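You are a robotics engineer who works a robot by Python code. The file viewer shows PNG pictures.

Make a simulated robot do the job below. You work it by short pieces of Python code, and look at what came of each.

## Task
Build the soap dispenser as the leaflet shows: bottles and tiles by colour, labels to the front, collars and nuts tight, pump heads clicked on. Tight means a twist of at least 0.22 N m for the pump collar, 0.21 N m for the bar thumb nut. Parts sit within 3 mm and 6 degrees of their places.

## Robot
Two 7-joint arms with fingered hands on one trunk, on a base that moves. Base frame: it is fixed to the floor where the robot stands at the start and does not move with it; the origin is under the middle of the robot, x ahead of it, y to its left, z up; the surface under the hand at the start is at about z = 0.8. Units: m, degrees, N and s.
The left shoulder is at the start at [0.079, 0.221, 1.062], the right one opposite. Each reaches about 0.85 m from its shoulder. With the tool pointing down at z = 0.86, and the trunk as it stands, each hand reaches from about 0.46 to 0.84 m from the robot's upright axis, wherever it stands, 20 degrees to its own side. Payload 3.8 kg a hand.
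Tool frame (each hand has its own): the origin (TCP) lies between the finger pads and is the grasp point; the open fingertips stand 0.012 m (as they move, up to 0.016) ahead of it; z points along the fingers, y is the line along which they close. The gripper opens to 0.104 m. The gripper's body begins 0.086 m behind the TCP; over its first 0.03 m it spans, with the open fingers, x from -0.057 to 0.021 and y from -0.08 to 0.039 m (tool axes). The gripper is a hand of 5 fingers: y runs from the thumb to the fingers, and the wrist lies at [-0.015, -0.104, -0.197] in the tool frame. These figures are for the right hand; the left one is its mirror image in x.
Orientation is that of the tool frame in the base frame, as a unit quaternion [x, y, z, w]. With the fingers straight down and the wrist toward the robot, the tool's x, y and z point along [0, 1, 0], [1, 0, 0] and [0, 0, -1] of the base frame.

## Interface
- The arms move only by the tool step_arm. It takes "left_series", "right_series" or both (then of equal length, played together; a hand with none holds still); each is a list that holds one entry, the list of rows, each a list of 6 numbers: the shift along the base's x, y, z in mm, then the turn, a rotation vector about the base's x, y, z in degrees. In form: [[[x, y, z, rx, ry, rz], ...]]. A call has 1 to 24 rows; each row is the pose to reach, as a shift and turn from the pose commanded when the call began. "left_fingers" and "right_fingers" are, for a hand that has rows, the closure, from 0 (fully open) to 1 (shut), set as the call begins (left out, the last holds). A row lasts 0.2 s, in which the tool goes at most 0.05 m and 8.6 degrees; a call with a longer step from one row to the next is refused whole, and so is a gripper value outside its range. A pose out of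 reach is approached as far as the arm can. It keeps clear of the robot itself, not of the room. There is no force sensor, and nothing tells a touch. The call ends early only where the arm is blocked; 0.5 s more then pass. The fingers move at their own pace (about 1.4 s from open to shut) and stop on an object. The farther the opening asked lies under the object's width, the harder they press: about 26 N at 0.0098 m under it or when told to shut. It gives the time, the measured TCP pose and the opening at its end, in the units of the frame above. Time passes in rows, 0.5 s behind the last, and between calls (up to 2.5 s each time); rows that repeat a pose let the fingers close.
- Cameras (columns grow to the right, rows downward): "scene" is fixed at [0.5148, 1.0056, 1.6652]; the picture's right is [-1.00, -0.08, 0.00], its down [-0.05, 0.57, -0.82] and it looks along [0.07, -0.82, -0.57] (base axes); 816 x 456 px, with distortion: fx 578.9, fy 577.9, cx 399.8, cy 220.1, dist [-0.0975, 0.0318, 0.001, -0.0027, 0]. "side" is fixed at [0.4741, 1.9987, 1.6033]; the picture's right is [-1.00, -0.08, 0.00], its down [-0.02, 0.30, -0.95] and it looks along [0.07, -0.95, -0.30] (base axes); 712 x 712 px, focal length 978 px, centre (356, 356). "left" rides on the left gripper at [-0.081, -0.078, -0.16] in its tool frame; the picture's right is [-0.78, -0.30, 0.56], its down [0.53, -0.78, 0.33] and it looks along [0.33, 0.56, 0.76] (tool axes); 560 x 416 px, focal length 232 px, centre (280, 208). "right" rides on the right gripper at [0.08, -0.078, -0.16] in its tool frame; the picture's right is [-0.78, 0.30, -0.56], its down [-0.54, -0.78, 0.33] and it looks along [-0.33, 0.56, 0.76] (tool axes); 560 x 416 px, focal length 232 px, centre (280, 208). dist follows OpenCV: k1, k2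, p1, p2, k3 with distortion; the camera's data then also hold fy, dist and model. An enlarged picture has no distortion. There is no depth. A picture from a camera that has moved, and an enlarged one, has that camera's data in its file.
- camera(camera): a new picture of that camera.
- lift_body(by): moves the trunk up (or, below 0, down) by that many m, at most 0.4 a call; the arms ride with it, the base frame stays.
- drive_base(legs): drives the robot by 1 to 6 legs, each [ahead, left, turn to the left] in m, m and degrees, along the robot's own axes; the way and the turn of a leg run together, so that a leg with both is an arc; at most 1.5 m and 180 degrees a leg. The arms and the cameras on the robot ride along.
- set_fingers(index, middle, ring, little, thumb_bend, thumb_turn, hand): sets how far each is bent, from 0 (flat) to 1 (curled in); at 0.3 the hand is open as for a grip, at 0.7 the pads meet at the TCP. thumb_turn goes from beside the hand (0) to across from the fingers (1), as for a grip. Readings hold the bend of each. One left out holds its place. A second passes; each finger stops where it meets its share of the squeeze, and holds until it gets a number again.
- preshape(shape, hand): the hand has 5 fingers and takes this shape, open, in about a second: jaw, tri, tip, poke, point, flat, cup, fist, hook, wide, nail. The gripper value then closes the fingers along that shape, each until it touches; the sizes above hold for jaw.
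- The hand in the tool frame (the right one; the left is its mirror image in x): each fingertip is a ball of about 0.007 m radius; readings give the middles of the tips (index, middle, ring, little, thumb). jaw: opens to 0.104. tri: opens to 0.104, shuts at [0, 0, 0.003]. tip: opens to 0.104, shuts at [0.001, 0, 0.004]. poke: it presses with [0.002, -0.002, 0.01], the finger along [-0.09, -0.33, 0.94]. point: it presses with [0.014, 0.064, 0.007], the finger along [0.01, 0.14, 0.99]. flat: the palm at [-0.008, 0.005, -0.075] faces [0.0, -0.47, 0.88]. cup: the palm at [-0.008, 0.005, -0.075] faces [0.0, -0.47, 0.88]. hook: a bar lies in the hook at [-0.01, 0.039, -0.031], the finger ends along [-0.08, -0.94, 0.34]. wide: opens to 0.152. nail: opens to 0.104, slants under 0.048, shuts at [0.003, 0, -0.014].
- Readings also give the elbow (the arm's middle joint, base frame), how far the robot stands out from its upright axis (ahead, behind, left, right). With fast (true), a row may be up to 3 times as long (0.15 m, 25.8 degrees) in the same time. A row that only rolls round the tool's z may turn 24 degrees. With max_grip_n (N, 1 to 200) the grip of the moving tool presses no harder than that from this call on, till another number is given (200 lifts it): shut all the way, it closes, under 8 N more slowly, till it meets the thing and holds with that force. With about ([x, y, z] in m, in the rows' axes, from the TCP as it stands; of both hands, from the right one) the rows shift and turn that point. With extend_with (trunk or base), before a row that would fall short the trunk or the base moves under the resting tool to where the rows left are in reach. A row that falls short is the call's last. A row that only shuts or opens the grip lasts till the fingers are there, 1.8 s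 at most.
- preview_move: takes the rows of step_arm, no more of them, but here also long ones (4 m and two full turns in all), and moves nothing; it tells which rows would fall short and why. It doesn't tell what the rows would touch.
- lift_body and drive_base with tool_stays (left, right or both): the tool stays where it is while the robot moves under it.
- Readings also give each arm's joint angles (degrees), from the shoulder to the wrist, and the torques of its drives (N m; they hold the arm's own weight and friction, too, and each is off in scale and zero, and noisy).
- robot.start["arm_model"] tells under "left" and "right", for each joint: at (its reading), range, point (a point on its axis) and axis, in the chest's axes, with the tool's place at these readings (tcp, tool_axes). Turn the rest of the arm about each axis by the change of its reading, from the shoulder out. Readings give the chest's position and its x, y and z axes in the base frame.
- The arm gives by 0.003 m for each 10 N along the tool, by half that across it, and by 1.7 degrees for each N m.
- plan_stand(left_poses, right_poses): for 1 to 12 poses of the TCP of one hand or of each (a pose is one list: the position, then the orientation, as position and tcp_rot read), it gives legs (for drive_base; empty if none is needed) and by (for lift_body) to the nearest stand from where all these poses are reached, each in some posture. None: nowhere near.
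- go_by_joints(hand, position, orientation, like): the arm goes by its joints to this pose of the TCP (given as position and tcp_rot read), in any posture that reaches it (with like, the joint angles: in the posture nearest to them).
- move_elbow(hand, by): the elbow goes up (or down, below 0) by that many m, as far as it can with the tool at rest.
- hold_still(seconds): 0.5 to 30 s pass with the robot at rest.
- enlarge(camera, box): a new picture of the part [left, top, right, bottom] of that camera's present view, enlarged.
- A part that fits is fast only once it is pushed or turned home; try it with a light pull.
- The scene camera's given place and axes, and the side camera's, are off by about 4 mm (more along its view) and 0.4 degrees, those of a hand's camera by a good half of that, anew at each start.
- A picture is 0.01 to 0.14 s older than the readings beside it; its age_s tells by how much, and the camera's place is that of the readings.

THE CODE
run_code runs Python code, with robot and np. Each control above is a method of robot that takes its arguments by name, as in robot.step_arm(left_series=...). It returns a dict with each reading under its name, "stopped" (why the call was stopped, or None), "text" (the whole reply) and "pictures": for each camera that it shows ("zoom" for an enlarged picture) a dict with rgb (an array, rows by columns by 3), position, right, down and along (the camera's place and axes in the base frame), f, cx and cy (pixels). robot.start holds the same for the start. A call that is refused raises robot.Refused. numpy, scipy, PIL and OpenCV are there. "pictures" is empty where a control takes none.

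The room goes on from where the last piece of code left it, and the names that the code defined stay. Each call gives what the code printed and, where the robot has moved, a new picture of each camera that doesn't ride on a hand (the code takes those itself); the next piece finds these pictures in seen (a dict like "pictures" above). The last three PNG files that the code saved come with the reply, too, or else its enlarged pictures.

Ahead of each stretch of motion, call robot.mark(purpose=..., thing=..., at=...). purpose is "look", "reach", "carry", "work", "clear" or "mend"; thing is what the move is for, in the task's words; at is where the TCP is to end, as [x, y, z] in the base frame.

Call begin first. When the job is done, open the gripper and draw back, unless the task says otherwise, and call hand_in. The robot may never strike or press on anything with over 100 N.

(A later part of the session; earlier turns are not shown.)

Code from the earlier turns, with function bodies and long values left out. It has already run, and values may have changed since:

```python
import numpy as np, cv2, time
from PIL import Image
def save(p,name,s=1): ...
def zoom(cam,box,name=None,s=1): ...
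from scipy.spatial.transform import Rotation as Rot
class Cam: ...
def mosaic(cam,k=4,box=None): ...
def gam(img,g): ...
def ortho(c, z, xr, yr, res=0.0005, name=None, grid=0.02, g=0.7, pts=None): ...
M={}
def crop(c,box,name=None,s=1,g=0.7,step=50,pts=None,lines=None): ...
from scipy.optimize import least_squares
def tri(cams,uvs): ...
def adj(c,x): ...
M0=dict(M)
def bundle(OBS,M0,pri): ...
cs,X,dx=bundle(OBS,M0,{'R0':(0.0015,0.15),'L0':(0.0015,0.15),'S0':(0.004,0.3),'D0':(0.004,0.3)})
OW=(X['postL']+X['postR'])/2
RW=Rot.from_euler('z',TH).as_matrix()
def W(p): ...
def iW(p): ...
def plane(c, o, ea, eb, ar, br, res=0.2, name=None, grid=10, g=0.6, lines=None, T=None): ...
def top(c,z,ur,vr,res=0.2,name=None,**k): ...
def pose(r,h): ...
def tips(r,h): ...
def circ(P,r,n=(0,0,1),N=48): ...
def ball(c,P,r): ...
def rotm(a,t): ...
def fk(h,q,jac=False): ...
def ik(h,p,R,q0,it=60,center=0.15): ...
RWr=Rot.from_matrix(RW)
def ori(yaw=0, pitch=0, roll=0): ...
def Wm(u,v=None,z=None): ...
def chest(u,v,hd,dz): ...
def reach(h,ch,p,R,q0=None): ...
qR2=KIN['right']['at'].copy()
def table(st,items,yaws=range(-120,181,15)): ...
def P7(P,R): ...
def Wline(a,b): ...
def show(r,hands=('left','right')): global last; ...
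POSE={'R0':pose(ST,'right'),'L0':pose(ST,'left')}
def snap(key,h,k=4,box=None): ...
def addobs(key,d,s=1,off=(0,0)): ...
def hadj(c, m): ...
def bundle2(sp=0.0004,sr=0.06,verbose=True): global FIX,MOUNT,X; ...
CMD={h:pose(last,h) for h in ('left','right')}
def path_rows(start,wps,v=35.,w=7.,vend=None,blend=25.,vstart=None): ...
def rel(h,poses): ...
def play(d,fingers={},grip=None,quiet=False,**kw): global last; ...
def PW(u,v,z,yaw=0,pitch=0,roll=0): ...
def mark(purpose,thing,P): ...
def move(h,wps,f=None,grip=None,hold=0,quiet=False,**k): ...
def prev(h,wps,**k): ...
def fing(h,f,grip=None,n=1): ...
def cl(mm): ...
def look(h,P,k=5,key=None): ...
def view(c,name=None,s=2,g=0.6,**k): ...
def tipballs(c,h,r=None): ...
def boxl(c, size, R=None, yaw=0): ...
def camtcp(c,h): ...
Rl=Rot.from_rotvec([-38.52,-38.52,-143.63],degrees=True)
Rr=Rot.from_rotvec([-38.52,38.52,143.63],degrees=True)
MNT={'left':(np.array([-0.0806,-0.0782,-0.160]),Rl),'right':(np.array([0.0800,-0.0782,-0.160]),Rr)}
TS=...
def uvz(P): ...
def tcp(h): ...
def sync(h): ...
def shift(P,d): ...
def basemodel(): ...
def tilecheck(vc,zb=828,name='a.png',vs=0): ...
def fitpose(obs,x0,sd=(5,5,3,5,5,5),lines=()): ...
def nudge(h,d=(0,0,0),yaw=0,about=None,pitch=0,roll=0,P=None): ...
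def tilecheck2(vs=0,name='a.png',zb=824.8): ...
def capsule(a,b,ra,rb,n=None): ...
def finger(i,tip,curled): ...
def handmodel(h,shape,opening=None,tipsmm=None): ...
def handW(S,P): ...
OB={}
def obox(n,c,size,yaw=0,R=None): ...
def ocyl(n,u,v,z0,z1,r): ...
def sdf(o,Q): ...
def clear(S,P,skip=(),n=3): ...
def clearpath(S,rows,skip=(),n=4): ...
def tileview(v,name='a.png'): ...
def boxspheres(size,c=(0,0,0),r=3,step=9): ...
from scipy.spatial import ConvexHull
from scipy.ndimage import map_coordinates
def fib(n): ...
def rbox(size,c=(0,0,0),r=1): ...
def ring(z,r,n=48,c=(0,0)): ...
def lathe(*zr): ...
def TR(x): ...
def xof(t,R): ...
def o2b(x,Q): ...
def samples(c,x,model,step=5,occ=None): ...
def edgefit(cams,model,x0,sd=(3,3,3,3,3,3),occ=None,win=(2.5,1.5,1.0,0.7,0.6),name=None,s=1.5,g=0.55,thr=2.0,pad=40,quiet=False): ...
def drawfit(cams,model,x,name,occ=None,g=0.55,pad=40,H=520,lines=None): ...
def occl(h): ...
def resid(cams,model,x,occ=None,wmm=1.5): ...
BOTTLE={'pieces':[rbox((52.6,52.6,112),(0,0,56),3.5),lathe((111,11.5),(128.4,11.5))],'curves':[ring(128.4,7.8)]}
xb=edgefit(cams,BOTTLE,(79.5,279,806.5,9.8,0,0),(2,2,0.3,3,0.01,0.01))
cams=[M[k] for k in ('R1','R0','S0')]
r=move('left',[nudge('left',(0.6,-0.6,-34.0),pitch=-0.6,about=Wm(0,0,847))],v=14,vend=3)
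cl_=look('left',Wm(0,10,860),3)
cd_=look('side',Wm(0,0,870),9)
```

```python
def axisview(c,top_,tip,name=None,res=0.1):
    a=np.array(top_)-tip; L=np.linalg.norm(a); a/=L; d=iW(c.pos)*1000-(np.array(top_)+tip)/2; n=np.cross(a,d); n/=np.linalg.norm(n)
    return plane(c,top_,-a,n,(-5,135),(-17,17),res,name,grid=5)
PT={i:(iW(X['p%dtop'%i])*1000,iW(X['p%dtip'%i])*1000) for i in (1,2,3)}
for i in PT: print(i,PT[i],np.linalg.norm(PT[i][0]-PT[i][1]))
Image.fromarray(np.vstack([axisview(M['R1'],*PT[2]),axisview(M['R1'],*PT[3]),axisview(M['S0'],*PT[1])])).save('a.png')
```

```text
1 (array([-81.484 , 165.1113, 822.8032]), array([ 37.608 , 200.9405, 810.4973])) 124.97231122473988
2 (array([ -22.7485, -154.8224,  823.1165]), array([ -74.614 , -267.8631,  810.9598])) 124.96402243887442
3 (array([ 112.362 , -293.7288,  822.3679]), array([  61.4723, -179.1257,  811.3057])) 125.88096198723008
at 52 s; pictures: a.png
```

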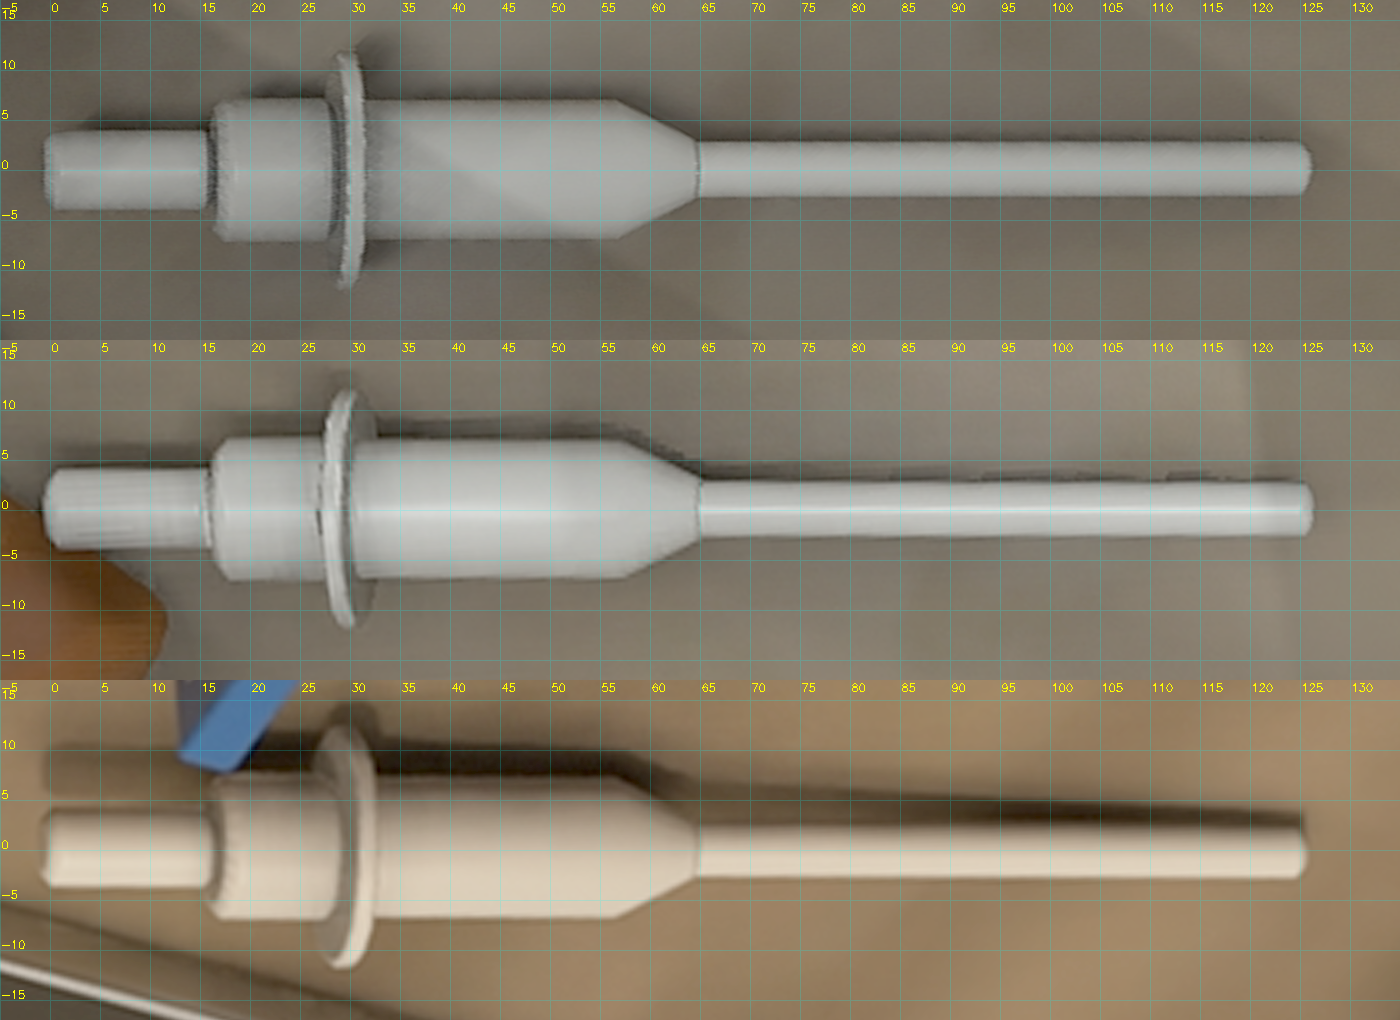

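```python
obox('board',(90,0,797.5),(500,860,20))
def bottleob(n,u,v,z0,yaw=0): obox(n,(u,v,z0+55.7),(53,53,111.4),yaw); ocyl(n+'N',u,v,z0+110,z0+127.5,11.5)
bottleob('b_blue',-0.35,0,814.5)
PUMP={'pieces':[lathe((30.5,3.3),(29.7,4),(14,4)),lathe((14.5,6),(13.2,7.1),(1,7.1)),lathe((2,12),(0,12)),lathe((1,7),(-26.5,7),(-34.5,2.8)),lathe((-34,2.75),(-94.3,2.75),(-95,2.2))],'curves':[]}
def chestnow(r=None):
    r=r or last; A=np.array(r['chest axes']).T; u,_,vt=np.linalg.svd(A); return np.array(r['chest position']),u@vt
def qnow(h): return np.radians(last[h+'_joint angles'])
def pumpgrip(h,alpha,side,s=9.0,zt=4.0):
    """tool pose in the pump frame (mm, Rot); side A: index side toward the stem. pump z to the stem, y = tool y"""
    sg=(1 if side=='A' else -1)*(1 if h=='right' else -1); a=np.radians(alpha)
    zp=np.array([sg*np.sin(a),0,-np.cos(a)]); yp=np.array([0,1,0.]); Rp=np.array([np.cross(yp,zp),yp,zp]).T  # pump axes in the tool
    R=Rot.from_matrix(Rp).inv(); return np.array([0,0,s])-R.apply([1 if h=='right' else -1,0,zt]),R
def lying(i,flip):
    t,b=PT[i]; a=(t-b)/np.linalg.norm(t-b); y=np.cross([0,0,1],a); y/=np.linalg.norm(y); y*=flip
    return t-a*30.5,Rot.from_matrix(np.array([np.cross(y,a),y,a]).T)
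def comp(O,G): return (W((O[0]+O[1].apply(G[0]))/1000),RWr*O[1]*G[1])
OBsave=dict(OB); bottleob('b_green',-0.35,68.4,814.5); bottleob('b_orange',-0.35,-68.4,814.5)
CHN=chestnow(); QB={'left':np.radians([46,30,-60,105,30,-80,50]),'right':np.radians([46,30,-60,105,30,-80,50])}
QB['right']=reach('right',CHN,Wm(0,-100,900),ori(0),qR2)[0]; print(np.degrees(QB['right']))
for i,h in ((1,'left'),(2,'right'),(2,'left'),(3,'right')):
  for side in 'AB':
    for alpha in (35,45,60,75,90):
        G=pumpgrip(h,alpha,side)
        for flip in (1,-1):
            P=comp(lying(i,flip),G)
            if P[1].apply([0,0,1])[2]>0: continue
            if abs(alpha-90)>1 and P[1].apply([0,0,1])[2]>-0.3: continue
            q,e,m,J=reach(h,CHN,P[0],P[1],QB[h])
            if e<2e-3: print(i,h,side,alpha,uvz(P),'margin %.0f'%m,'elbow z %.2f'%J[3][2],clear(handmodel(h,'tip',30),P,n=2))
OBfin=dict(OB); OB.clear(); OB.update(OBsave)
```

```text
[ 57.1523  39.9463 -70.0907 112.9177  28.3194 -80.7705  67.948 ]
1 left A 35 [-63.28 170.59 824.05 -73.26   0.    49.35] margin 20 elbow z 1.11 [(4.2, 'base', (-1, 25, -1)), (5.1, 'board', (-1, 20, 5))]
1 left A 45 [-62.68 170.77 824.41 -73.26  -0.    39.35] margin 21 elbow z 1.12 [(4.9, 'base', (-1, 25, -1)), (4.9, 'board', (-1, 20, 5))]
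1 left A 60 [-61.7  171.06 824.74 -73.26   0.    24.35] margin 25 elbow z 1.13 [(4.7, 'board', (-1, 20, 5)), (5.7, 'base', (-1, 25, -1))]
1 left A 75 [-60.67 171.37 824.8  -73.26  -0.     9.35] margin 34 elbow z 1.11 [(4.5, 'board', (-1, 20, 5)), (6.2, 'base', (-1, 20, 5))]
1 left A 90 [-59.67 171.68 824.57 -73.26   0.    -5.65] margin 47 elbow z 1.09 [(4.4, 'board', (0, -20, 5)), (6.0, 'base', (-1, 20, 5))]
1 left B 35 [-64.53 170.21 822.53 106.74  -0.   -49.35] margin 21 elbow z 0.92 [(-2.7, 'board', (42, 18, -35)), (4.0, 'base', (0, -25, -3))]
1 left B 45 [-64.16 170.32 823.15 106.74  -0.   -39.35] margin 16 elbow z 0.92 [(4.1, 'board', (0, -20, 5)), (5.0, 'base', (0, -25, -3))]
1 left B 60 [-63.45 170.54 823.92 106.74  -0.   -24.35] margin 7 elbow z 0.93 [(4.2, 'board', (0, -20, 5)), (5.6, 'base', (0, -20, 5))]
1 left B 75 [-62.56 170.8  824.47 106.74  -0.    -9.35] margin 0 elbow z 0.94 [(4.3, 'board', (0, -20, 5)), (5.5, 'base', (0, -20, 5))]
1 left B 90 [-61.57 171.1  824.77 106.74  -0.     5.65] margin 1 elbow z 1.11 [(4.5, 'board', (-1, 20, 5)), (5.5, 'base', (0, -20, 5))]
2 right A 35 [ -30.68 -172.1   824.39  -24.65   -0.    -49.42] margin 1 elbow z 1.10 [(-24.1, 'b_orange', (6, -22, -108)), (-14.2, 'postR', (-25, 3, -93))]
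2 right A 45 [ -30.93 -172.66  824.75  -24.65   -0.    -39.42] margin 3 elbow z 1.09 [(-14.5, 'b_orange', (5, -29, -112)), (-14.3, 'postR', (-8, 3, -96))]
2 right A 60 [ -31.36 -173.6   825.08  -24.65   -0.    -24.42] margin 10 elbow z 1.08 [(-6.7, 'postR', (10, 3, -94)), (4.6, 'b_blue', (88, -86, -170))]
2 right A 75 [ -31.81 -174.57  825.13  -24.65   -0.     -9.42] margin 20 elbow z 1.06 [(4.9, 'board', (1, 20, 5)), (17.0, 'postR', (10, 3, -94))]
2 right A 90 [ -32.25 -175.53  824.91  -24.65   -0.      5.58] margin 28 elbow z 1.06 [(4.7, 'board', (0, -20, 5)), (20.4, 'base', (0, -20, 5))]
2 right B 60 [ -30.6  -171.94  824.25  155.35    0.     24.42] margin 5 elbow z 1.11 [(-15.8, 'postR', (-24, -3, -97)), (-9.2, 'b_orange', (-47, 16, -79))]
2 right B 75 [ -30.99 -172.78  824.81  155.35   -0.      9.42] margin 15 elbow z 1.12 [(-15.5, 'postR', (-41, -7, -95)), (-0.1, 'studR', (-39, -13, -99))]
2 right B 90 [ -31.42 -173.72  825.1   155.35   -0.     -5.58] margin 22 elbow z 1.11 [(4.9, 'board', (1, 20, 5)), (8.5, 'postR', (-42, -1, -91))]
2 left B 35 [ -30.13 -170.92  822.87  -24.65   -0.    -49.42] margin 38 elbow z 0.99 [(-35.4, 'b_orange', (38, -18, -103)), (-16.1, 'b_blue', (15, -66, -146))]
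2 left B 45 [ -30.29 -171.26  823.48  -24.65   -0.    -39.42] margin 37 elbow z 0.99 [(-30.4, 'b_orange', (38, -18, -103)), (-15.5, 'postR', (39, 5, -45))]
2 left B 60 [ -30.6  -171.94  824.25  -24.65   -0.    -24.42] margin 35 elbow z 1.00 [(-16.7, 'b_orange', (36, -24, -107)), (-16.4, 'postR', (25, 3, -93))]
2 left B 75 [ -30.99 -172.78  824.81  -24.65   -0.     -9.42] margin 30 elbow z 1.01 [(-16.4, 'postR', (44, 4, -87)), (4.7, 'board', (0, -20, 5))]
2 left B 90 [ -31.42 -173.72  825.1   -24.65   -0.      5.58] margin 24 elbow z 1.03 [(4.9, 'board', (-1, 20, 5)), (5.4, 'postR', (45, 10, -83))]
3 right B 45 [ 105.02 -277.2   822.9    23.94   -0.     39.96] margin 26 elbow z 1.08 [(-17.2, 'rack1', (-41, -7, -95)), (-3.9, 'rack', (-8, -9, -103))]
3 right B 60 [ 104.72 -276.53  823.68   23.94   -0.     24.96] margin 53 elbow z 1.08 [(-8.0, 'rack1', (-41, -7, -95)), (-7.3, 'rack', (-41, -7, -95))]
3 right B 75 [ 104.35 -275.69  824.25   23.94   -0.      9.96] margin 69 elbow z 1.10 [(4.1, 'board', (0, -20, 5)), (13.7, 'rack', (-42, -1, -91))]
3 right B 90 [ 103.93 -274.74  824.55   23.94   -0.     -5.04] margin 63 elbow z 1.10 [(4.3, 'board', (1, 20, 5)), (37.8, 'rack', (-45, 10, -83))]
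at 52 s; pictures: none, as the robot has not moved
```

```python
def upright(u,v,z,yaw): return np.array([u,v,z],float),Rot.from_euler('z',yaw-90,degrees=True)   # pump y (= tool y) points along yaw
OB.clear(); OB.update(OBfin)
for h,side,alpha in (('left','A',45),('left','A',60),('right','A',75),('right','B',75),('right','B',90)):
    G=pumpgrip(h,alpha,side); S=handmodel(h,'tip',30)
    for v in (68.4,0,-68.4):
        print(h,side,alpha,'v',v,end=': ')
        for yaw in range(-180,180,30):
            P=comp(upright(-0.35,v,942+6,yaw),G); best=None
            q,e,m,J=reach(h,CHN,P[0],P[1],QB[h])
            if e<2e-3 and m>5: print('[%d m%.0f c%.0f ez%.2f q7 %.0f]'%(yaw,m,clear(S,P,n=1)[0][0],J[3][2],np.degrees(q[6])),end=' ')
        print()
OB.clear(); OB.update(OBsave)
```

```text
left A 45 v 68.4: [-60 m29 c9 ez1.08 q7 -23] [-30 m50 c9 ez1.05 q7 7] [0 m27 c8 ez1.05 q7 57] [30 m15 c6 ez1.00 q7 100] [60 m18 c9 ez0.94 q7 112] [90 m11 c9 ez0.94 q7 119] 
left A 45 v 0: [-60 m33 c9 ez1.07 q7 -18] [-30 m49 c9 ez1.04 q7 16] [0 m28 c6 ez1.02 q7 65] [30 m19 c4 ez0.97 q7 100] [60 m21 c9 ez0.94 q7 112] [90 m7 c9 ez0.95 q7 126] 
left A 45 v -68.4: [-60 m37 c9 ez1.07 q7 -15] [-30 m51 c9 ez1.03 q7 23] [0 m31 c6 ez1.00 q7 71] [30 m26 c4 ez0.96 q7 102] [60 m19 c9 ez0.95 q7 117] 
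left A 60 v 68.4: [-60 m20 c9 ez1.08 q7 -24] [-30 m50 c9 ez1.02 q7 1] [0 m32 c1 ez1.04 q7 45] [30 m16 c-4 ez0.98 q7 103] [60 m17 c9 ez0.93 q7 123] [90 m20 c9 ez0.93 q7 134] 
left A 60 v 0: [-60 m25 c9 ez1.07 q7 -20] [-30 m55 c9 ez1.01 q7 7] [0 m31 c-5 ez1.01 q7 58] [30 m19 c-4 ez0.95 q7 104] [60 m24 c9 ez0.93 q7 125] [90 m13 c9 ez0.94 q7 139] 
left A 60 v -68.4: [-60 m30 c9 ez1.07 q7 -19] [-30 m48 c9 ez1.01 q7 13] [0 m34 c-5 ez0.98 q7 66] [30 m25 c-4 ez0.94 q7 107] [60 m24 c9 ez0.93 q7 129] [90 m6 c9 ez0.96 q7 146] 
right A 75 v 68.4: [-60 m21 c-1 ez0.93 q7 151] [-30 m32 c-9 ez0.93 q7 127] [0 m41 c-14 ez1.00 q7 84] [30 m43 c0 ez1.00 q7 5] 
right A 75 v 0: [-90 m13 c9 ez0.94 q7 158] [-60 m24 c-1 ez0.93 q7 148] [-30 m25 c-9 ez0.94 q7 124] [0 m38 c-14 ez1.05 q7 76] [30 m49 c0 ez1.01 q7 1] [60 m18 c9 ez1.09 q7 -25] 
right A 75 v -68.4: [-90 m18 c9 ez0.93 q7 154] [-60 m24 c7 ez0.94 q7 147] [-30 m22 c-10 ez0.97 q7 124] [0 m37 c-9 ez1.13 q7 86] [30 m44 c7 ez1.01 q7 -3] [60 m14 c9 ez1.09 q7 -26] 
right B 75 v 68.4: [-180 m20 c10 ez1.11 q7 -5] [30 m6 c8 ez1.08 q7 22] [60 m27 c8 ez1.07 q7 15] [90 m30 c10 ez1.10 q7 13] [120 m36 c10 ez1.11 q7 24] [150 m56 c-2 ez1.07 q7 12] 
right B 75 v 0: [-180 m16 c10 ez1.11 q7 -6] [60 m29 c10 ez1.08 q7 15] [90 m22 c10 ez1.11 q7 14] [120 m32 c10 ez1.09 q7 25] [150 m57 c10 ez1.08 q7 9] 
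right B 75 v -68.4: [-180 m11 c10 ez1.11 q7 -8] [60 m22 c10 ez1.08 q7 15] [90 m18 c10 ez1.12 q7 17] [120 m32 c10 ez1.08 q7 20] [150 m51 c10 ez1.08 q7 7] 
right B 90 v 68.4: [-180 m7 c6 ez1.09 q7 -19] [30 m6 c-1 ez1.05 q7 11] [60 m26 c2 ez1.05 q7 10] [90 m35 c11 ez1.08 q7 19] [120 m40 c11 ez1.10 q7 77] [150 m44 c-16 ez0.99 q7 2] 
right B 90 v 0: [-180 m5 c2 ez1.08 q7 -16] [60 m27 c7 ez1.05 q7 11] [90 m28 c11 ez1.09 q7 23] [120 m37 c11 ez1.13 q7 93] [150 m44 c-4 ez0.99 q7 1] 
right B 90 v -68.4: [60 m28 c7 ez1.06 q7 12] [90 m23 c11 ez1.10 q7 30] [120 m31 c5 ez1.15 q7 107] [150 m37 c-1 ez1.00 q7 -0]
at 52 s; pictures: none, as the robot has not moved
```

```python
G1=pumpgrip('left',45,'A'); PK1=[comp(lying(1,f),G1) for f in (1,-1)]; PK1=[P for P in PK1 if P[1].apply([0,0,1])[2]<-0.3][0]; print(uvz(PK1))
wait=shift(PK1,(-35,35,75))
wps=[nudge('left',(0,0,60)),PW(-50,110,985,-82,0,15),wait]
rows=path_rows(CMD['left'],wps,blend=22,v=40); print(len(rows),clearpath(handmodel('left','tri',72),rows))
mark('clear','blue bottle',wait)
r=fing('left',cl(72))
r=play({'left':rows})
cs_=look('scene',Wm(0,0,880),6); cd_=look('side',Wm(0,0,880),9)
xb=edgefit([cs_,cd_],BOTTLE,(-0.3,0,814,0,0,0),(2,2,0.3,3,.01,.01),name='a.png')
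pre=PW(-5.2,-313.2,985,78.8); q,e,m,J=reach('right',chestnow(),pre[0],pre[1],QB['right']); print(np.degrees(q),e,m,iW(J[3]))
```

```text
[-62.68 170.77 824.41 -73.26  -0.    39.35]
10 [(7.2, 'b_blue', (0, -42, 5), 0), (20.8, 'b_blueN', (0, -42, 5), 0), (35.0, 'studL', (0, -42, 5), 3), (41.0, 'postL', (8, 42, 5), 6)]
left uvz [  0.8  -2.7 913.7] yaw/pitch/roll [-89.8   0.3  -0.8] open 0.0714 tri q [54.7, 25.1, -51.3, 84.8, 79.6, -77.1, -46.8]
   err mm [-0.5  0.4 -0.3] deg [-0.27  0.16  0.24] t 54.1
left uvz [-97.1 207.  897.7] yaw/pitch/roll [-73.5  -0.   39.1] open 0.0714 tri q [7.3, 91.3, -37.7, 137.8, 20.1, -22.1, 0.2]
   err mm [ 0.6  1.3 -1.7] deg [-0.07  0.26 -0.22] t 56.7
fit [  0.5  -0.7 814.   -1.4  -0.    0. ] sd [0.14 0.27 0.14 0.19 0.01 0.01] n [254, 269]
[ 65.6726  67.2696 -59.0918  89.8365 111.6316 -75.6278 -62.4387] 4.861996107674388e-08 39.37221485927114 [-0.3294 -0.4997  1.1643]
at 57 s; pictures: scene, side, a.png
```

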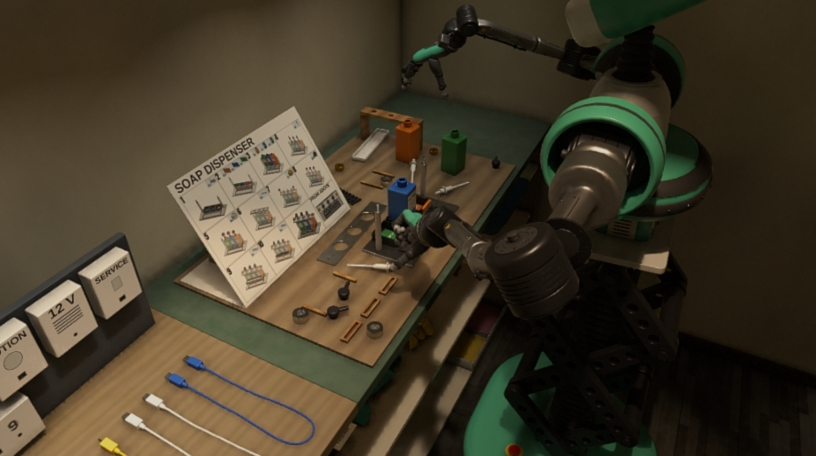

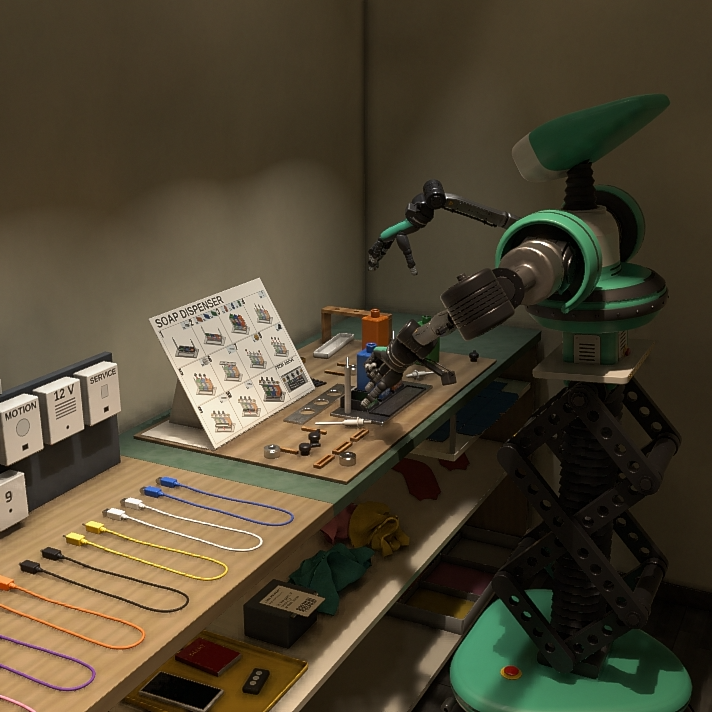

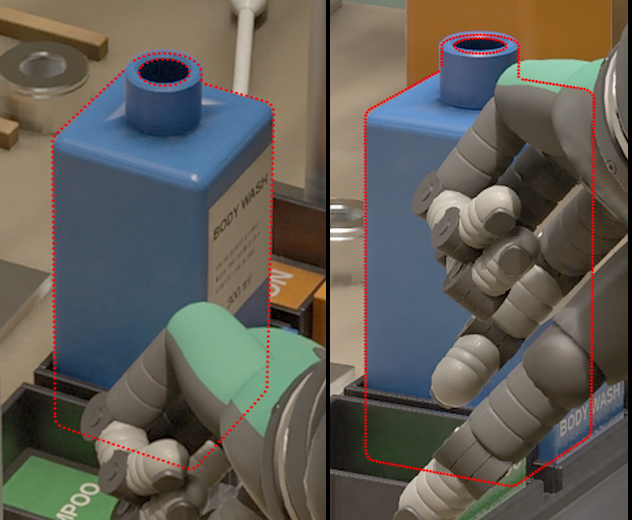

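```python
bottleob('b_blue',0.5,-0.7,814.5,-1.4); bottleob('b_green',-5.2,-313.2,807.3,-11.2); bottleob('b_orange',141.6,-310.1,807.3,-8.7)
def fkW(h,q,ch=None):
    ch=ch or chestnow(); p,R,J=fk(h,q); return (ch[0]+ch[1]@p,Rot.from_matrix(ch[1]@R)),J@ch[1].T+ch[0]
print(uvz(fkW('right',qnow('right'))[0]),uvz(pose(last,'right')),uvz(fkW('left',qnow('left'))[0]),uvz(pose(last,'left')))
pre=PW(-5.2,-313.2,1010,78.8); qg,e,m,J=reach('right',chestnow(),pre[0],pre[1],QB['right']); print(np.degrees(qg))
for t in np.linspace(0,1,11):
    P,J=fkW('right',qnow('right')*(1-t)+qg*t); print(round(t,1),uvz(P),clear(handmodel('right','jaw',104),P,n=1))
```

```text
[  72.12 -268.49 1060.93    0.23   -0.11    0.03] [  72.7  -269.14 1059.9     0.14   -0.16   -0.03] [-96.41 206.92 900.73 -73.36   0.05  39.13] [-97.12 207.02 897.7  -73.49  -0.01  39.08]
[ 68.0683  67.3461 -58.1252  90.1582 112.0282 -78.3027 -60.5231]
0.0 [  72.12 -268.49 1060.93    0.23   -0.11    0.03] [(114.9, 'b_orangeN', (-11, 58, 5))]
0.1 [  58.97 -177.43 1083.57    1.79   -4.16   30.1 ] [(138.8, 'studR', (0, -59, 5))]
0.2 [  51.61 -119.42 1152.35  -12.68  -19.76   60.72] [(189.1, 'studR', (-42, 58, -13))]
0.3 [  68.09 -114.38 1239.77  -99.93 -105.32   70.42] [(238.8, 'leaflet', (-27, 58, 1))]
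0.4 [ 110.79 -162.99 1306.54 -137.83 -138.76   40.89] [(259.9, 'b_greenN', (-15, -104, -197))]
0.5 [ 164.64 -245.42 1320.38 -149.09 -141.07    6.48] [(255.3, 'b_greenN', (-15, -104, -197))]
0.6 [ 204.74 -329.2  1271.86 -161.22 -133.21  -27.22] [(251.5, 'b_greenN', (-15, -104, -197))]
0.7 [ 208.82 -383.15 1179.4   169.07 -104.62  -54.61] [(197.7, 'b_orangeN', (13, 29, -78))]
0.8 [ 167.9  -391.21 1080.98  109.    -43.53  -55.03] [(116.6, 'b_orangeN', (6, 59, 5))]
0.9 [  89.89 -359.52 1016.56   82.54  -13.18  -29.55] [(61.5, 'b_orangeN', (6, 59, 5))]
1.0 [  -5.2 -313.2 1010.    78.8   -0.    -0. ] [(77.3, 'b_greenN', (-11, 58, 5))]
at 57 s; pictures: none, as the robot has not moved
```

```python
mark('reach','green bottle',pre)
try:
    r=robot.go_by_joints(hand='right',position=[float(a) for a in pre[0]],orientation=[float(a) for a in pre[1].as_quat()],like=[float(a) for a in np.degrees(qg)]); show(r); print(r['t'])
    CMD['right']=pre
    c=snap('R2','right',3,[0,0,420,416]); view(c,'a.png',s=1,step=100)
except robot.Refused as e: print('refused',e)
```

```text
left uvz [-97.1 207.2 897.5] yaw/pitch/roll [-73.5  -0.2  39.1] open 0.0714 tri q [7.2, 91.2, -37.7, 137.7, 20.2, -22.2, 0.0]
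right uvz [  -4.2 -314.1 1009.8] yaw/pitch/roll [78.6  0.3 -0. ] open 0.1037 jaw q [65.3, 66.8, -54.5, 90.3, 111.0, -79.2, -60.1]
62.5
at 62 s; pictures: scene, side, a.png
```

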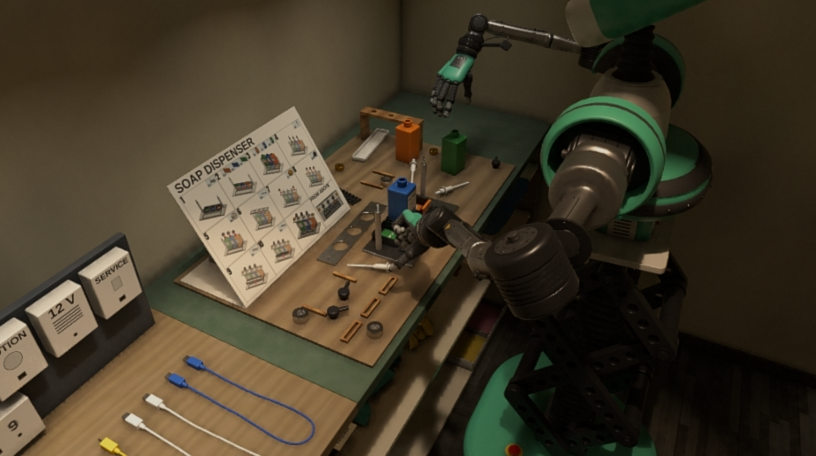

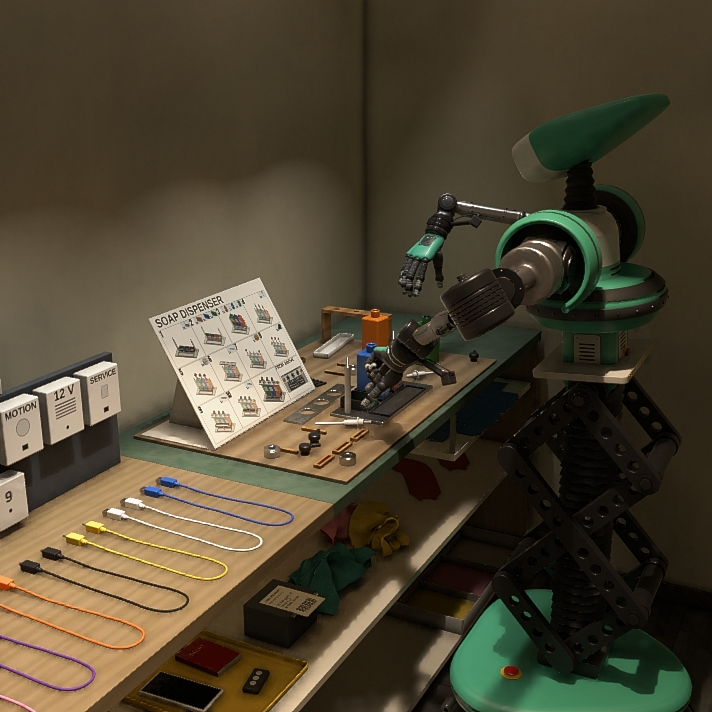

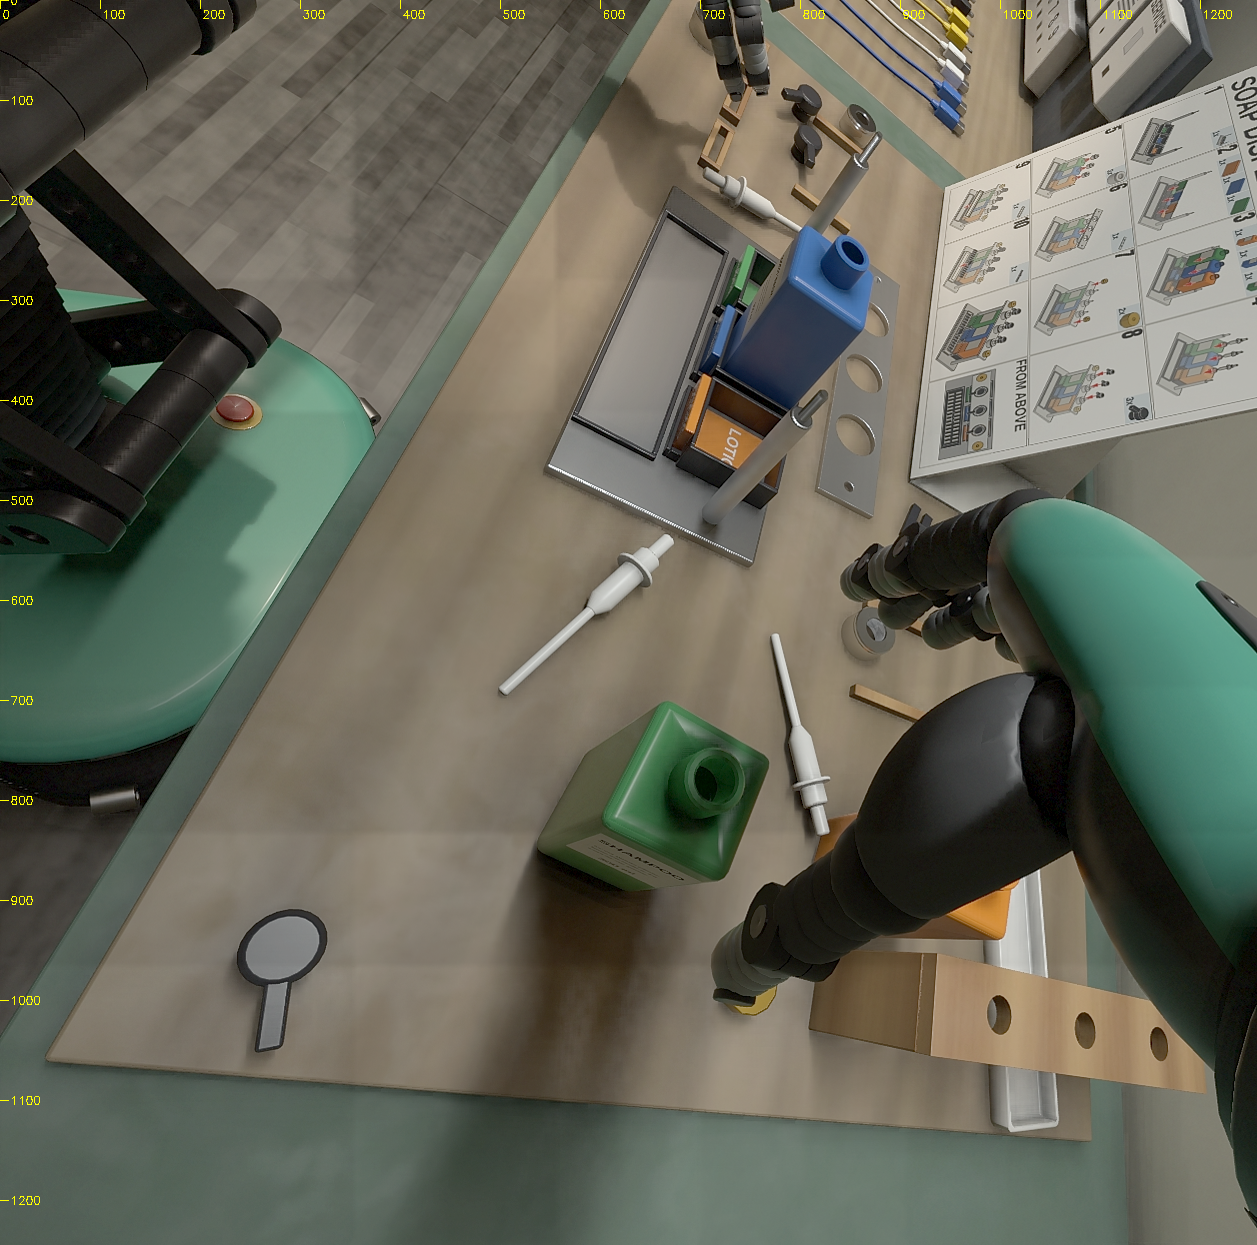

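```python
addobs('R2',{'postL':(877,136),'postR':(823,395),'greenN':(715,776),'barH2':(864,373),'barH3':(855,434),'barSR':(849,487),'baseFR':(548,466),'baseBR':(752,562),'baseFL':(674,187),'colC':(874,629),'head3':(282,946),'leafBR':(910,481),'leafBL':(945,188),'p2top':(671,539),'p2tip':(501,692),'p3tip':(774,635),'p3top':(824,833),'colA':(863,117)})
M0['L3']=mosaic('left',3,[140,0,560,300]); POSE['L3']=pose(last,'left')
view(M0['L3'],'a.png',s=1.2,step=100)
for h in TS: T=np.array(TS[h])*1000; print(h,len(T),T.mean(0),T.std(0))
```

```text
left 29 [ -80.5935  -78.609  -159.0486] [0.8082 0.6778 0.7833]
right 2 [  79.6305  -77.782  -161.0157] [0.1695 0.918  0.0843]
at 62 s; pictures: a.png
```

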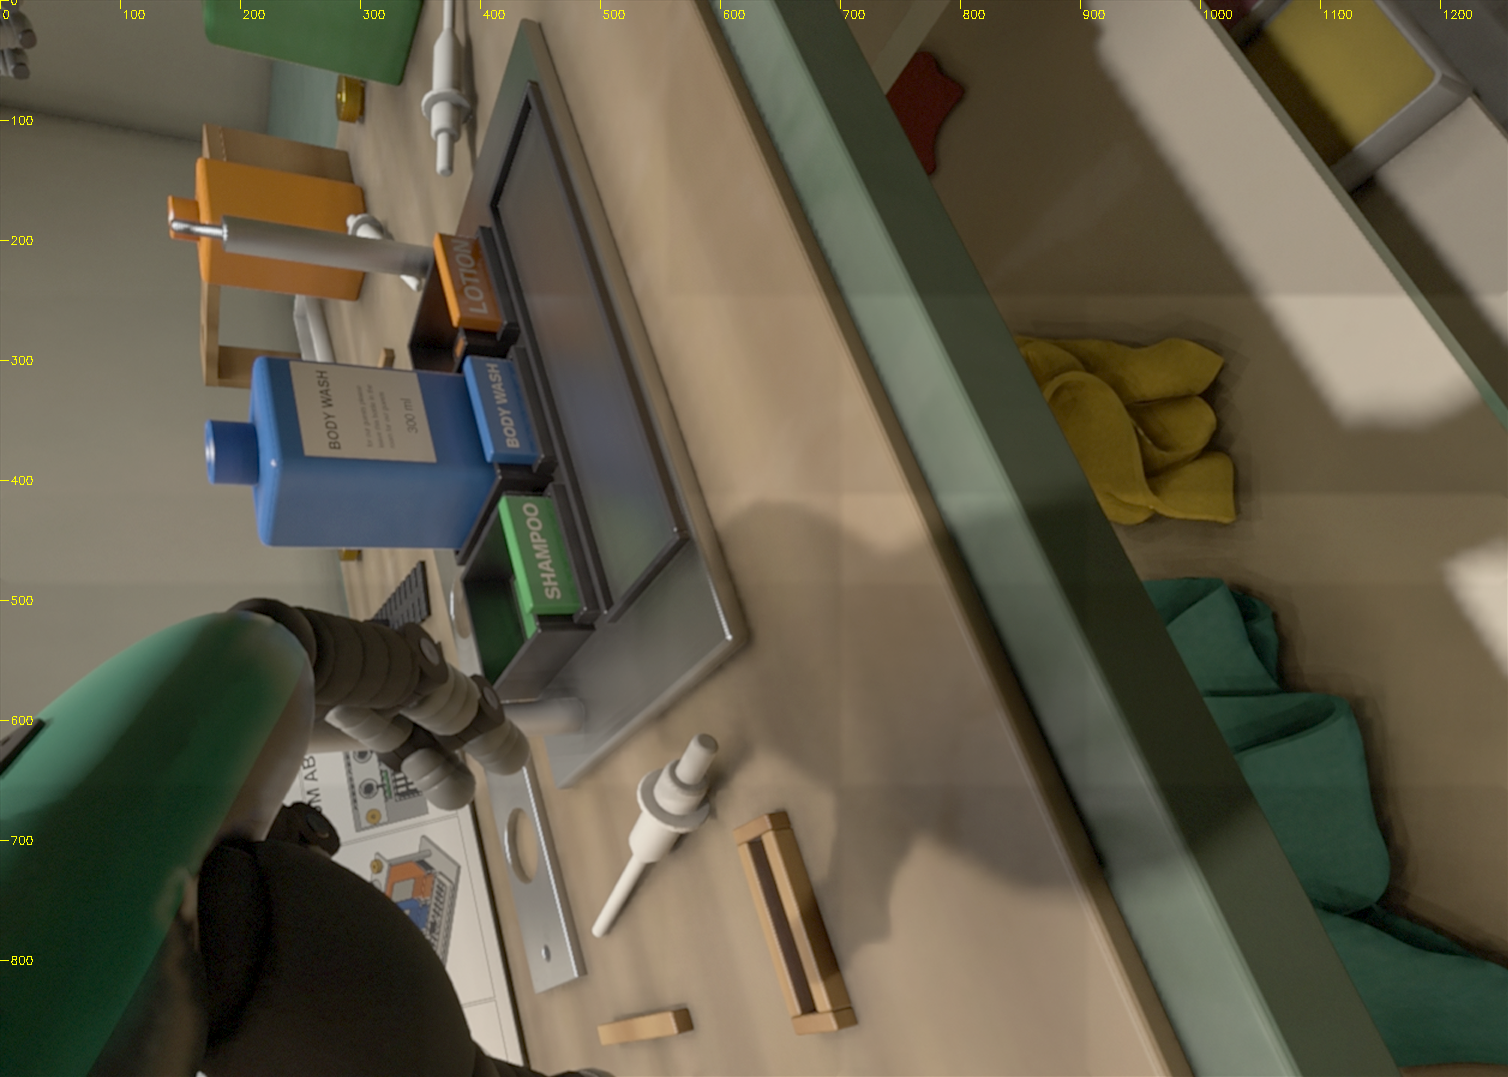

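```python
addobs('L3',{'postR':(171,226),'baseFL':(731,638),'baseFR':(525,20),'p1top':(704,745),'p1tip':(598,932),'p2top':(445,170),'barSL':(546,953),'barH1':(521,845)},1.2)
Xold=dict(X); bundle2(sp=0.0006,sr=0.07)
MNT['left']=(np.array([-0.0806,-0.0784,-0.1595]),Rl); MNT['right']=(np.array([0.0800,-0.0782,-0.1602]),Rr)
def tcp(h):
    c=Cam(robot.camera(camera=h)['pictures'][h]); p,R=pose(last,h); TS[h].append(R.inv().apply(c.pos-p)); p2,R2=camtcp(c,h)
    return (p+p2)/2,Rot.concatenate([R,R2]).mean()
```

```text
left [ 0.36 -2.03  1.61] [-0.116 -0.082 -0.015] sd [0.91 0.66 0.93] [0.083 0.079 0.071]
right [-0.27  1.98 -3.09] [ 0.002 -0.115 -0.111] sd [0.77 0.76 1.03] [0.073 0.078 0.076]
D0 [ 3.17 -1.92 -2.44] [ 0.01  -0.146 -0.121]
L0 [-0.07  0.46 -0.27] [-0.013 -0.008  0.034]
L1 [-0.06 -0.46 -0.12] [ 0.031  0.02  -0.019]
L3 [-0.3  -0.18  0.17] [-0.012 -0.002 -0.013]
R0 [ 0.36 -0.06  0.32] [-0.068 -0.023  0.026]
R1 [-0.25  0.63 -0.6 ] [ 0.101 -0.017 -0.032]
R2 [ 0.19 -0.45  0.46] [-0.025 -0.018  0.021]
S0 [2.66 4.13 4.73] [0.472 0.24  0.127]
postL [ -0.3 120.7 947.8] {'L0': 1.8, 'R2': 2.1}
postR [  -1.  -119.7  947.8] {'R1': 1.6, 'L3': 2.0}
blueN [ 79.4 279.2 935.8] {'L1': 2.3}
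greenN [  -5.7 -311.7  936.1] {'R0': 1.8, 'R1': 2.5, 'R2': 1.9}
orangeN [ 140.8 -308.6  936.1] {'R0': 1.8, 'R1': 3.2}
barH1 [ 88.4 149.7 814.6] {}
barH2 [ 90.2  81.8 814.6] {}
barH3 [ 92.3  13.6 814.6] {}
barSL [ 86.9 201.8 815. ] {}
barSR [ 94.4 -38.1 814.4] {}
colA [ 32.  392.1 827.8] {}
colB [-122.6  355.6  827.3] {}
colC [ 126.3 -152.   827.3] {'R2': 1.6}
nutR [  83.1 -372.5  825. ] {}
head1 [-12.9 296.2 829.3] {'L0': 2.7, 'D0': 3.6}
head2 [-23.9 354.7 830. ] {'L0': 3.3}
head3 [-111.9 -386.7  829.3] {}
baseFL [-97.4 139.6 815.5] {'L1': 2.8}
baseBL [ 34.3 139.2 815.1] {}
baseFR [ -97.5 -138.2  814.9] {}
leafBR [150.7   3.3 812.7] {'R0': 3.3, 'S0': 1.6}
leafBL [150.6 424.  814. ] {}
boardFL [-159.5  431.1  806.9] {'L0': 2.3, 'D0': 2.0}
p1tip [ 37.5 201.5 811.4] {'R0': 2.6}
p1top [-81.6 165.8 823.6] {'D0': 2.5}
p2tip [ -75.2 -266.8  811.3] {'R0': 2.6}
p2top [ -23.2 -153.9  823.8] {'D0': 1.8, 'R2': 2.5}
p3tip [  60.8 -178.3  811.8] {}
p3top [ 111.2 -292.2  823.5] {}
nutL [ 285.9 -158.3  824.8] {}
gridA [148.7 -51.2 811.9] {'R0': 3.4, 'S0': 1.6}
baseBR [  33.6 -138.4  815.5] {}
sd point [0.5441 0.5682 1.0484] cost 111.00859313215575
at 62 s; pictures: none, as the robot has not moved
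```

```python
ks=['postL','postR','baseFL','baseFR','baseBL','baseBR','barH1','barH2','barH3']
dd=np.mean([X[k]-Xold[k] for k in ks],0); print(dd@RW*1000); OW=OW+dd
c=hadj(M0['R2'],MOUNT['right']); XG=edgefit([c,M['S0']],BOTTLE,(-5.2,-313.2,806.5,-11,0,0),(2,2,0.3,3,0.01,0.01))
g=PW(XG[0]-0.3,XG[1]+1.5,906.5,90+XG[3])
rows=path_rows(CMD['right'],[shift(g,(0,0,50)),g],v=30,vend=7); print(clearpath(handmodel('right','tri',80),rows))
mark('reach','green bottle',g)
r=robot.preshape(shape='tri',hand='right')
r=play({'right':rows},{'right':cl(80)}); print(uvz(tcp('right')),r['right_fingertips'])
cr_=look('right',Wm(-5,-313,905),3); x=edgefit([cr_],BOTTLE,XG,(2,2,0.01,2,0.01,0.01),occl('right')); view(cr_,'a.png',s=1.5,lines=tipballs(cr_,'right'))
c=look('right',Wm(142,-330,870),3); view(c,'b.png',s=1.5);
```

```text
[-0.3211  0.6229  0.7207]
fit [  -5.88 -312.72  805.75  -11.07   -0.      0.  ] sd [0.04 0.04 0.07 0.13 0.01 0.01] n [259, 263]
[(9.5, 'b_green', (0, -46, -13), 4), (11.9, 'b_greenN', (-26, 9, -40), 4), (71.1, 'b_orange', (-42, 18, -35), 4), (82.9, 'b_orangeN', (-43, 18, -42), 4)]
right uvz [  -4.9 -312.2  908.1] yaw/pitch/roll [78.6  0.3 -0. ] open 0.0819 tri q [55.1, 64.4, -56.7, 86.9, 108.4, -69.5, -67.8]
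   err mm [ 1.2 -1.   1.6] deg [ 0.24 -0.09 -0.29] t 64.8
[  -5.5  -312.26  908.48   78.69    0.23   -0.03] [[0.0092, 0.0469, 0.0044], [-0.0092, 0.0469, 0.004], [-0.0252, -0.0071, -0.0546], [-0.0355, -0.0079, -0.0623], [-0.0001, -0.0478, 0.0035]]
fit [  -5.62 -312.71  805.75  -11.4    -0.01   -0.  ] sd [0.05 0.04 0.01 0.17 0.01 0.01] n [243]
at 65 s; pictures: scene, side, a.png, b.png
```

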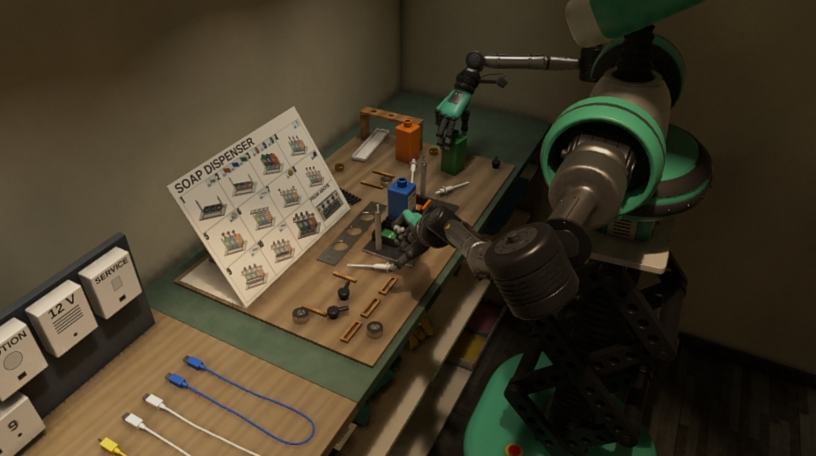

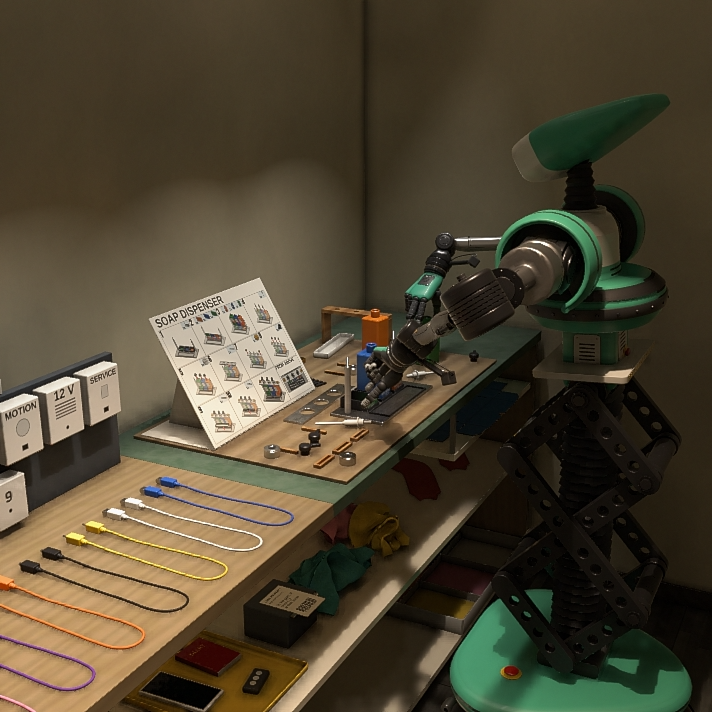

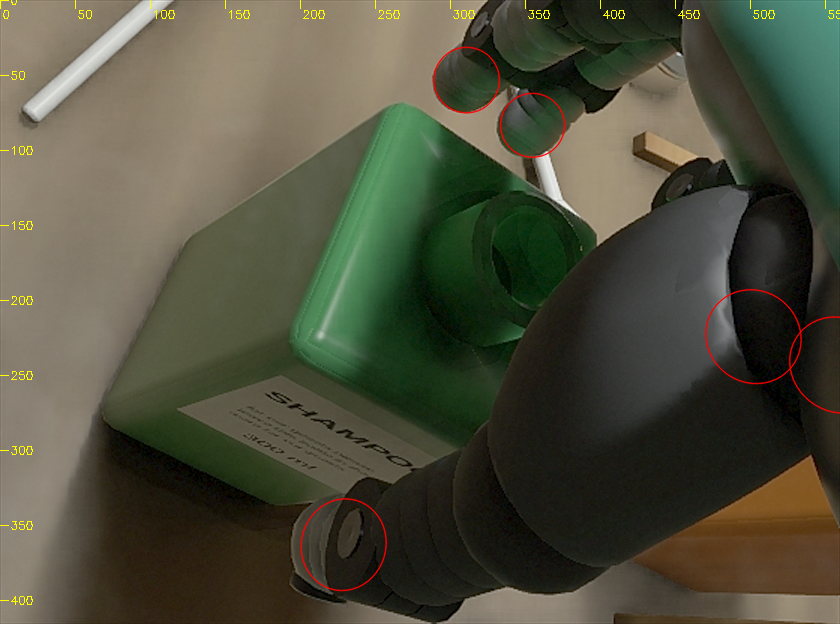

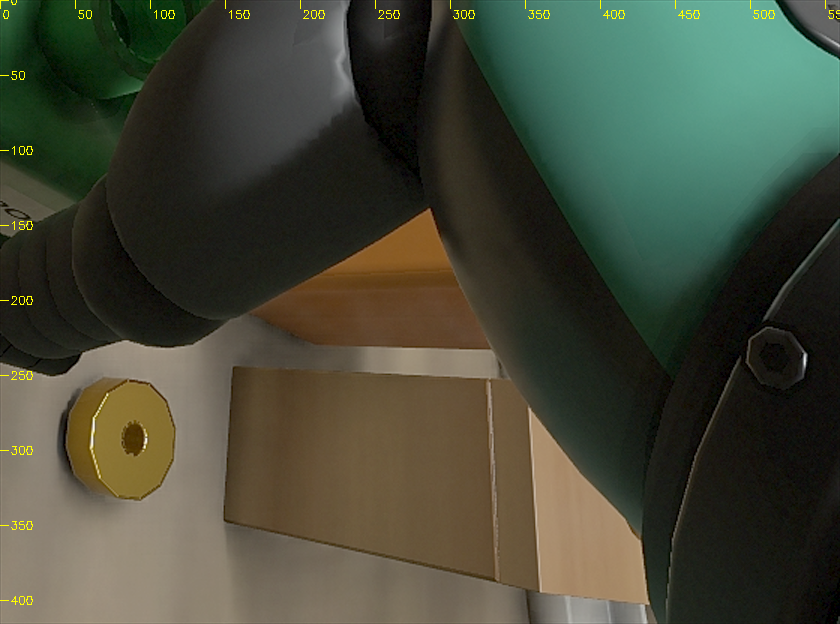

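```python
c=look('right',Wm(140,-336,865),6)
yo=np.radians(-8.7); eu=np.array([np.cos(yo),np.sin(yo),0]); ev=np.array([-np.sin(yo),np.cos(yo),0]); o=np.array([141.2,-309.8,0])
ims=[plane(cc,o-26.5*ev,eu,[0,0,1],(-35,35),(800,930),0.25,grid=0) for cc in (c,M['R2'])]+[plane(M['R1'],o-26.5*eu,-ev,[0,0,1],(-35,35),(800,930),0.25,grid=0),plane(M['S0'],o+26.5*ev,-eu,[0,0,1],(-35,35),(800,930),0.25,grid=0)]
Image.fromarray(np.hstack(ims)).save('a.png')
```

```text
at 65 s; pictures: a.png
```

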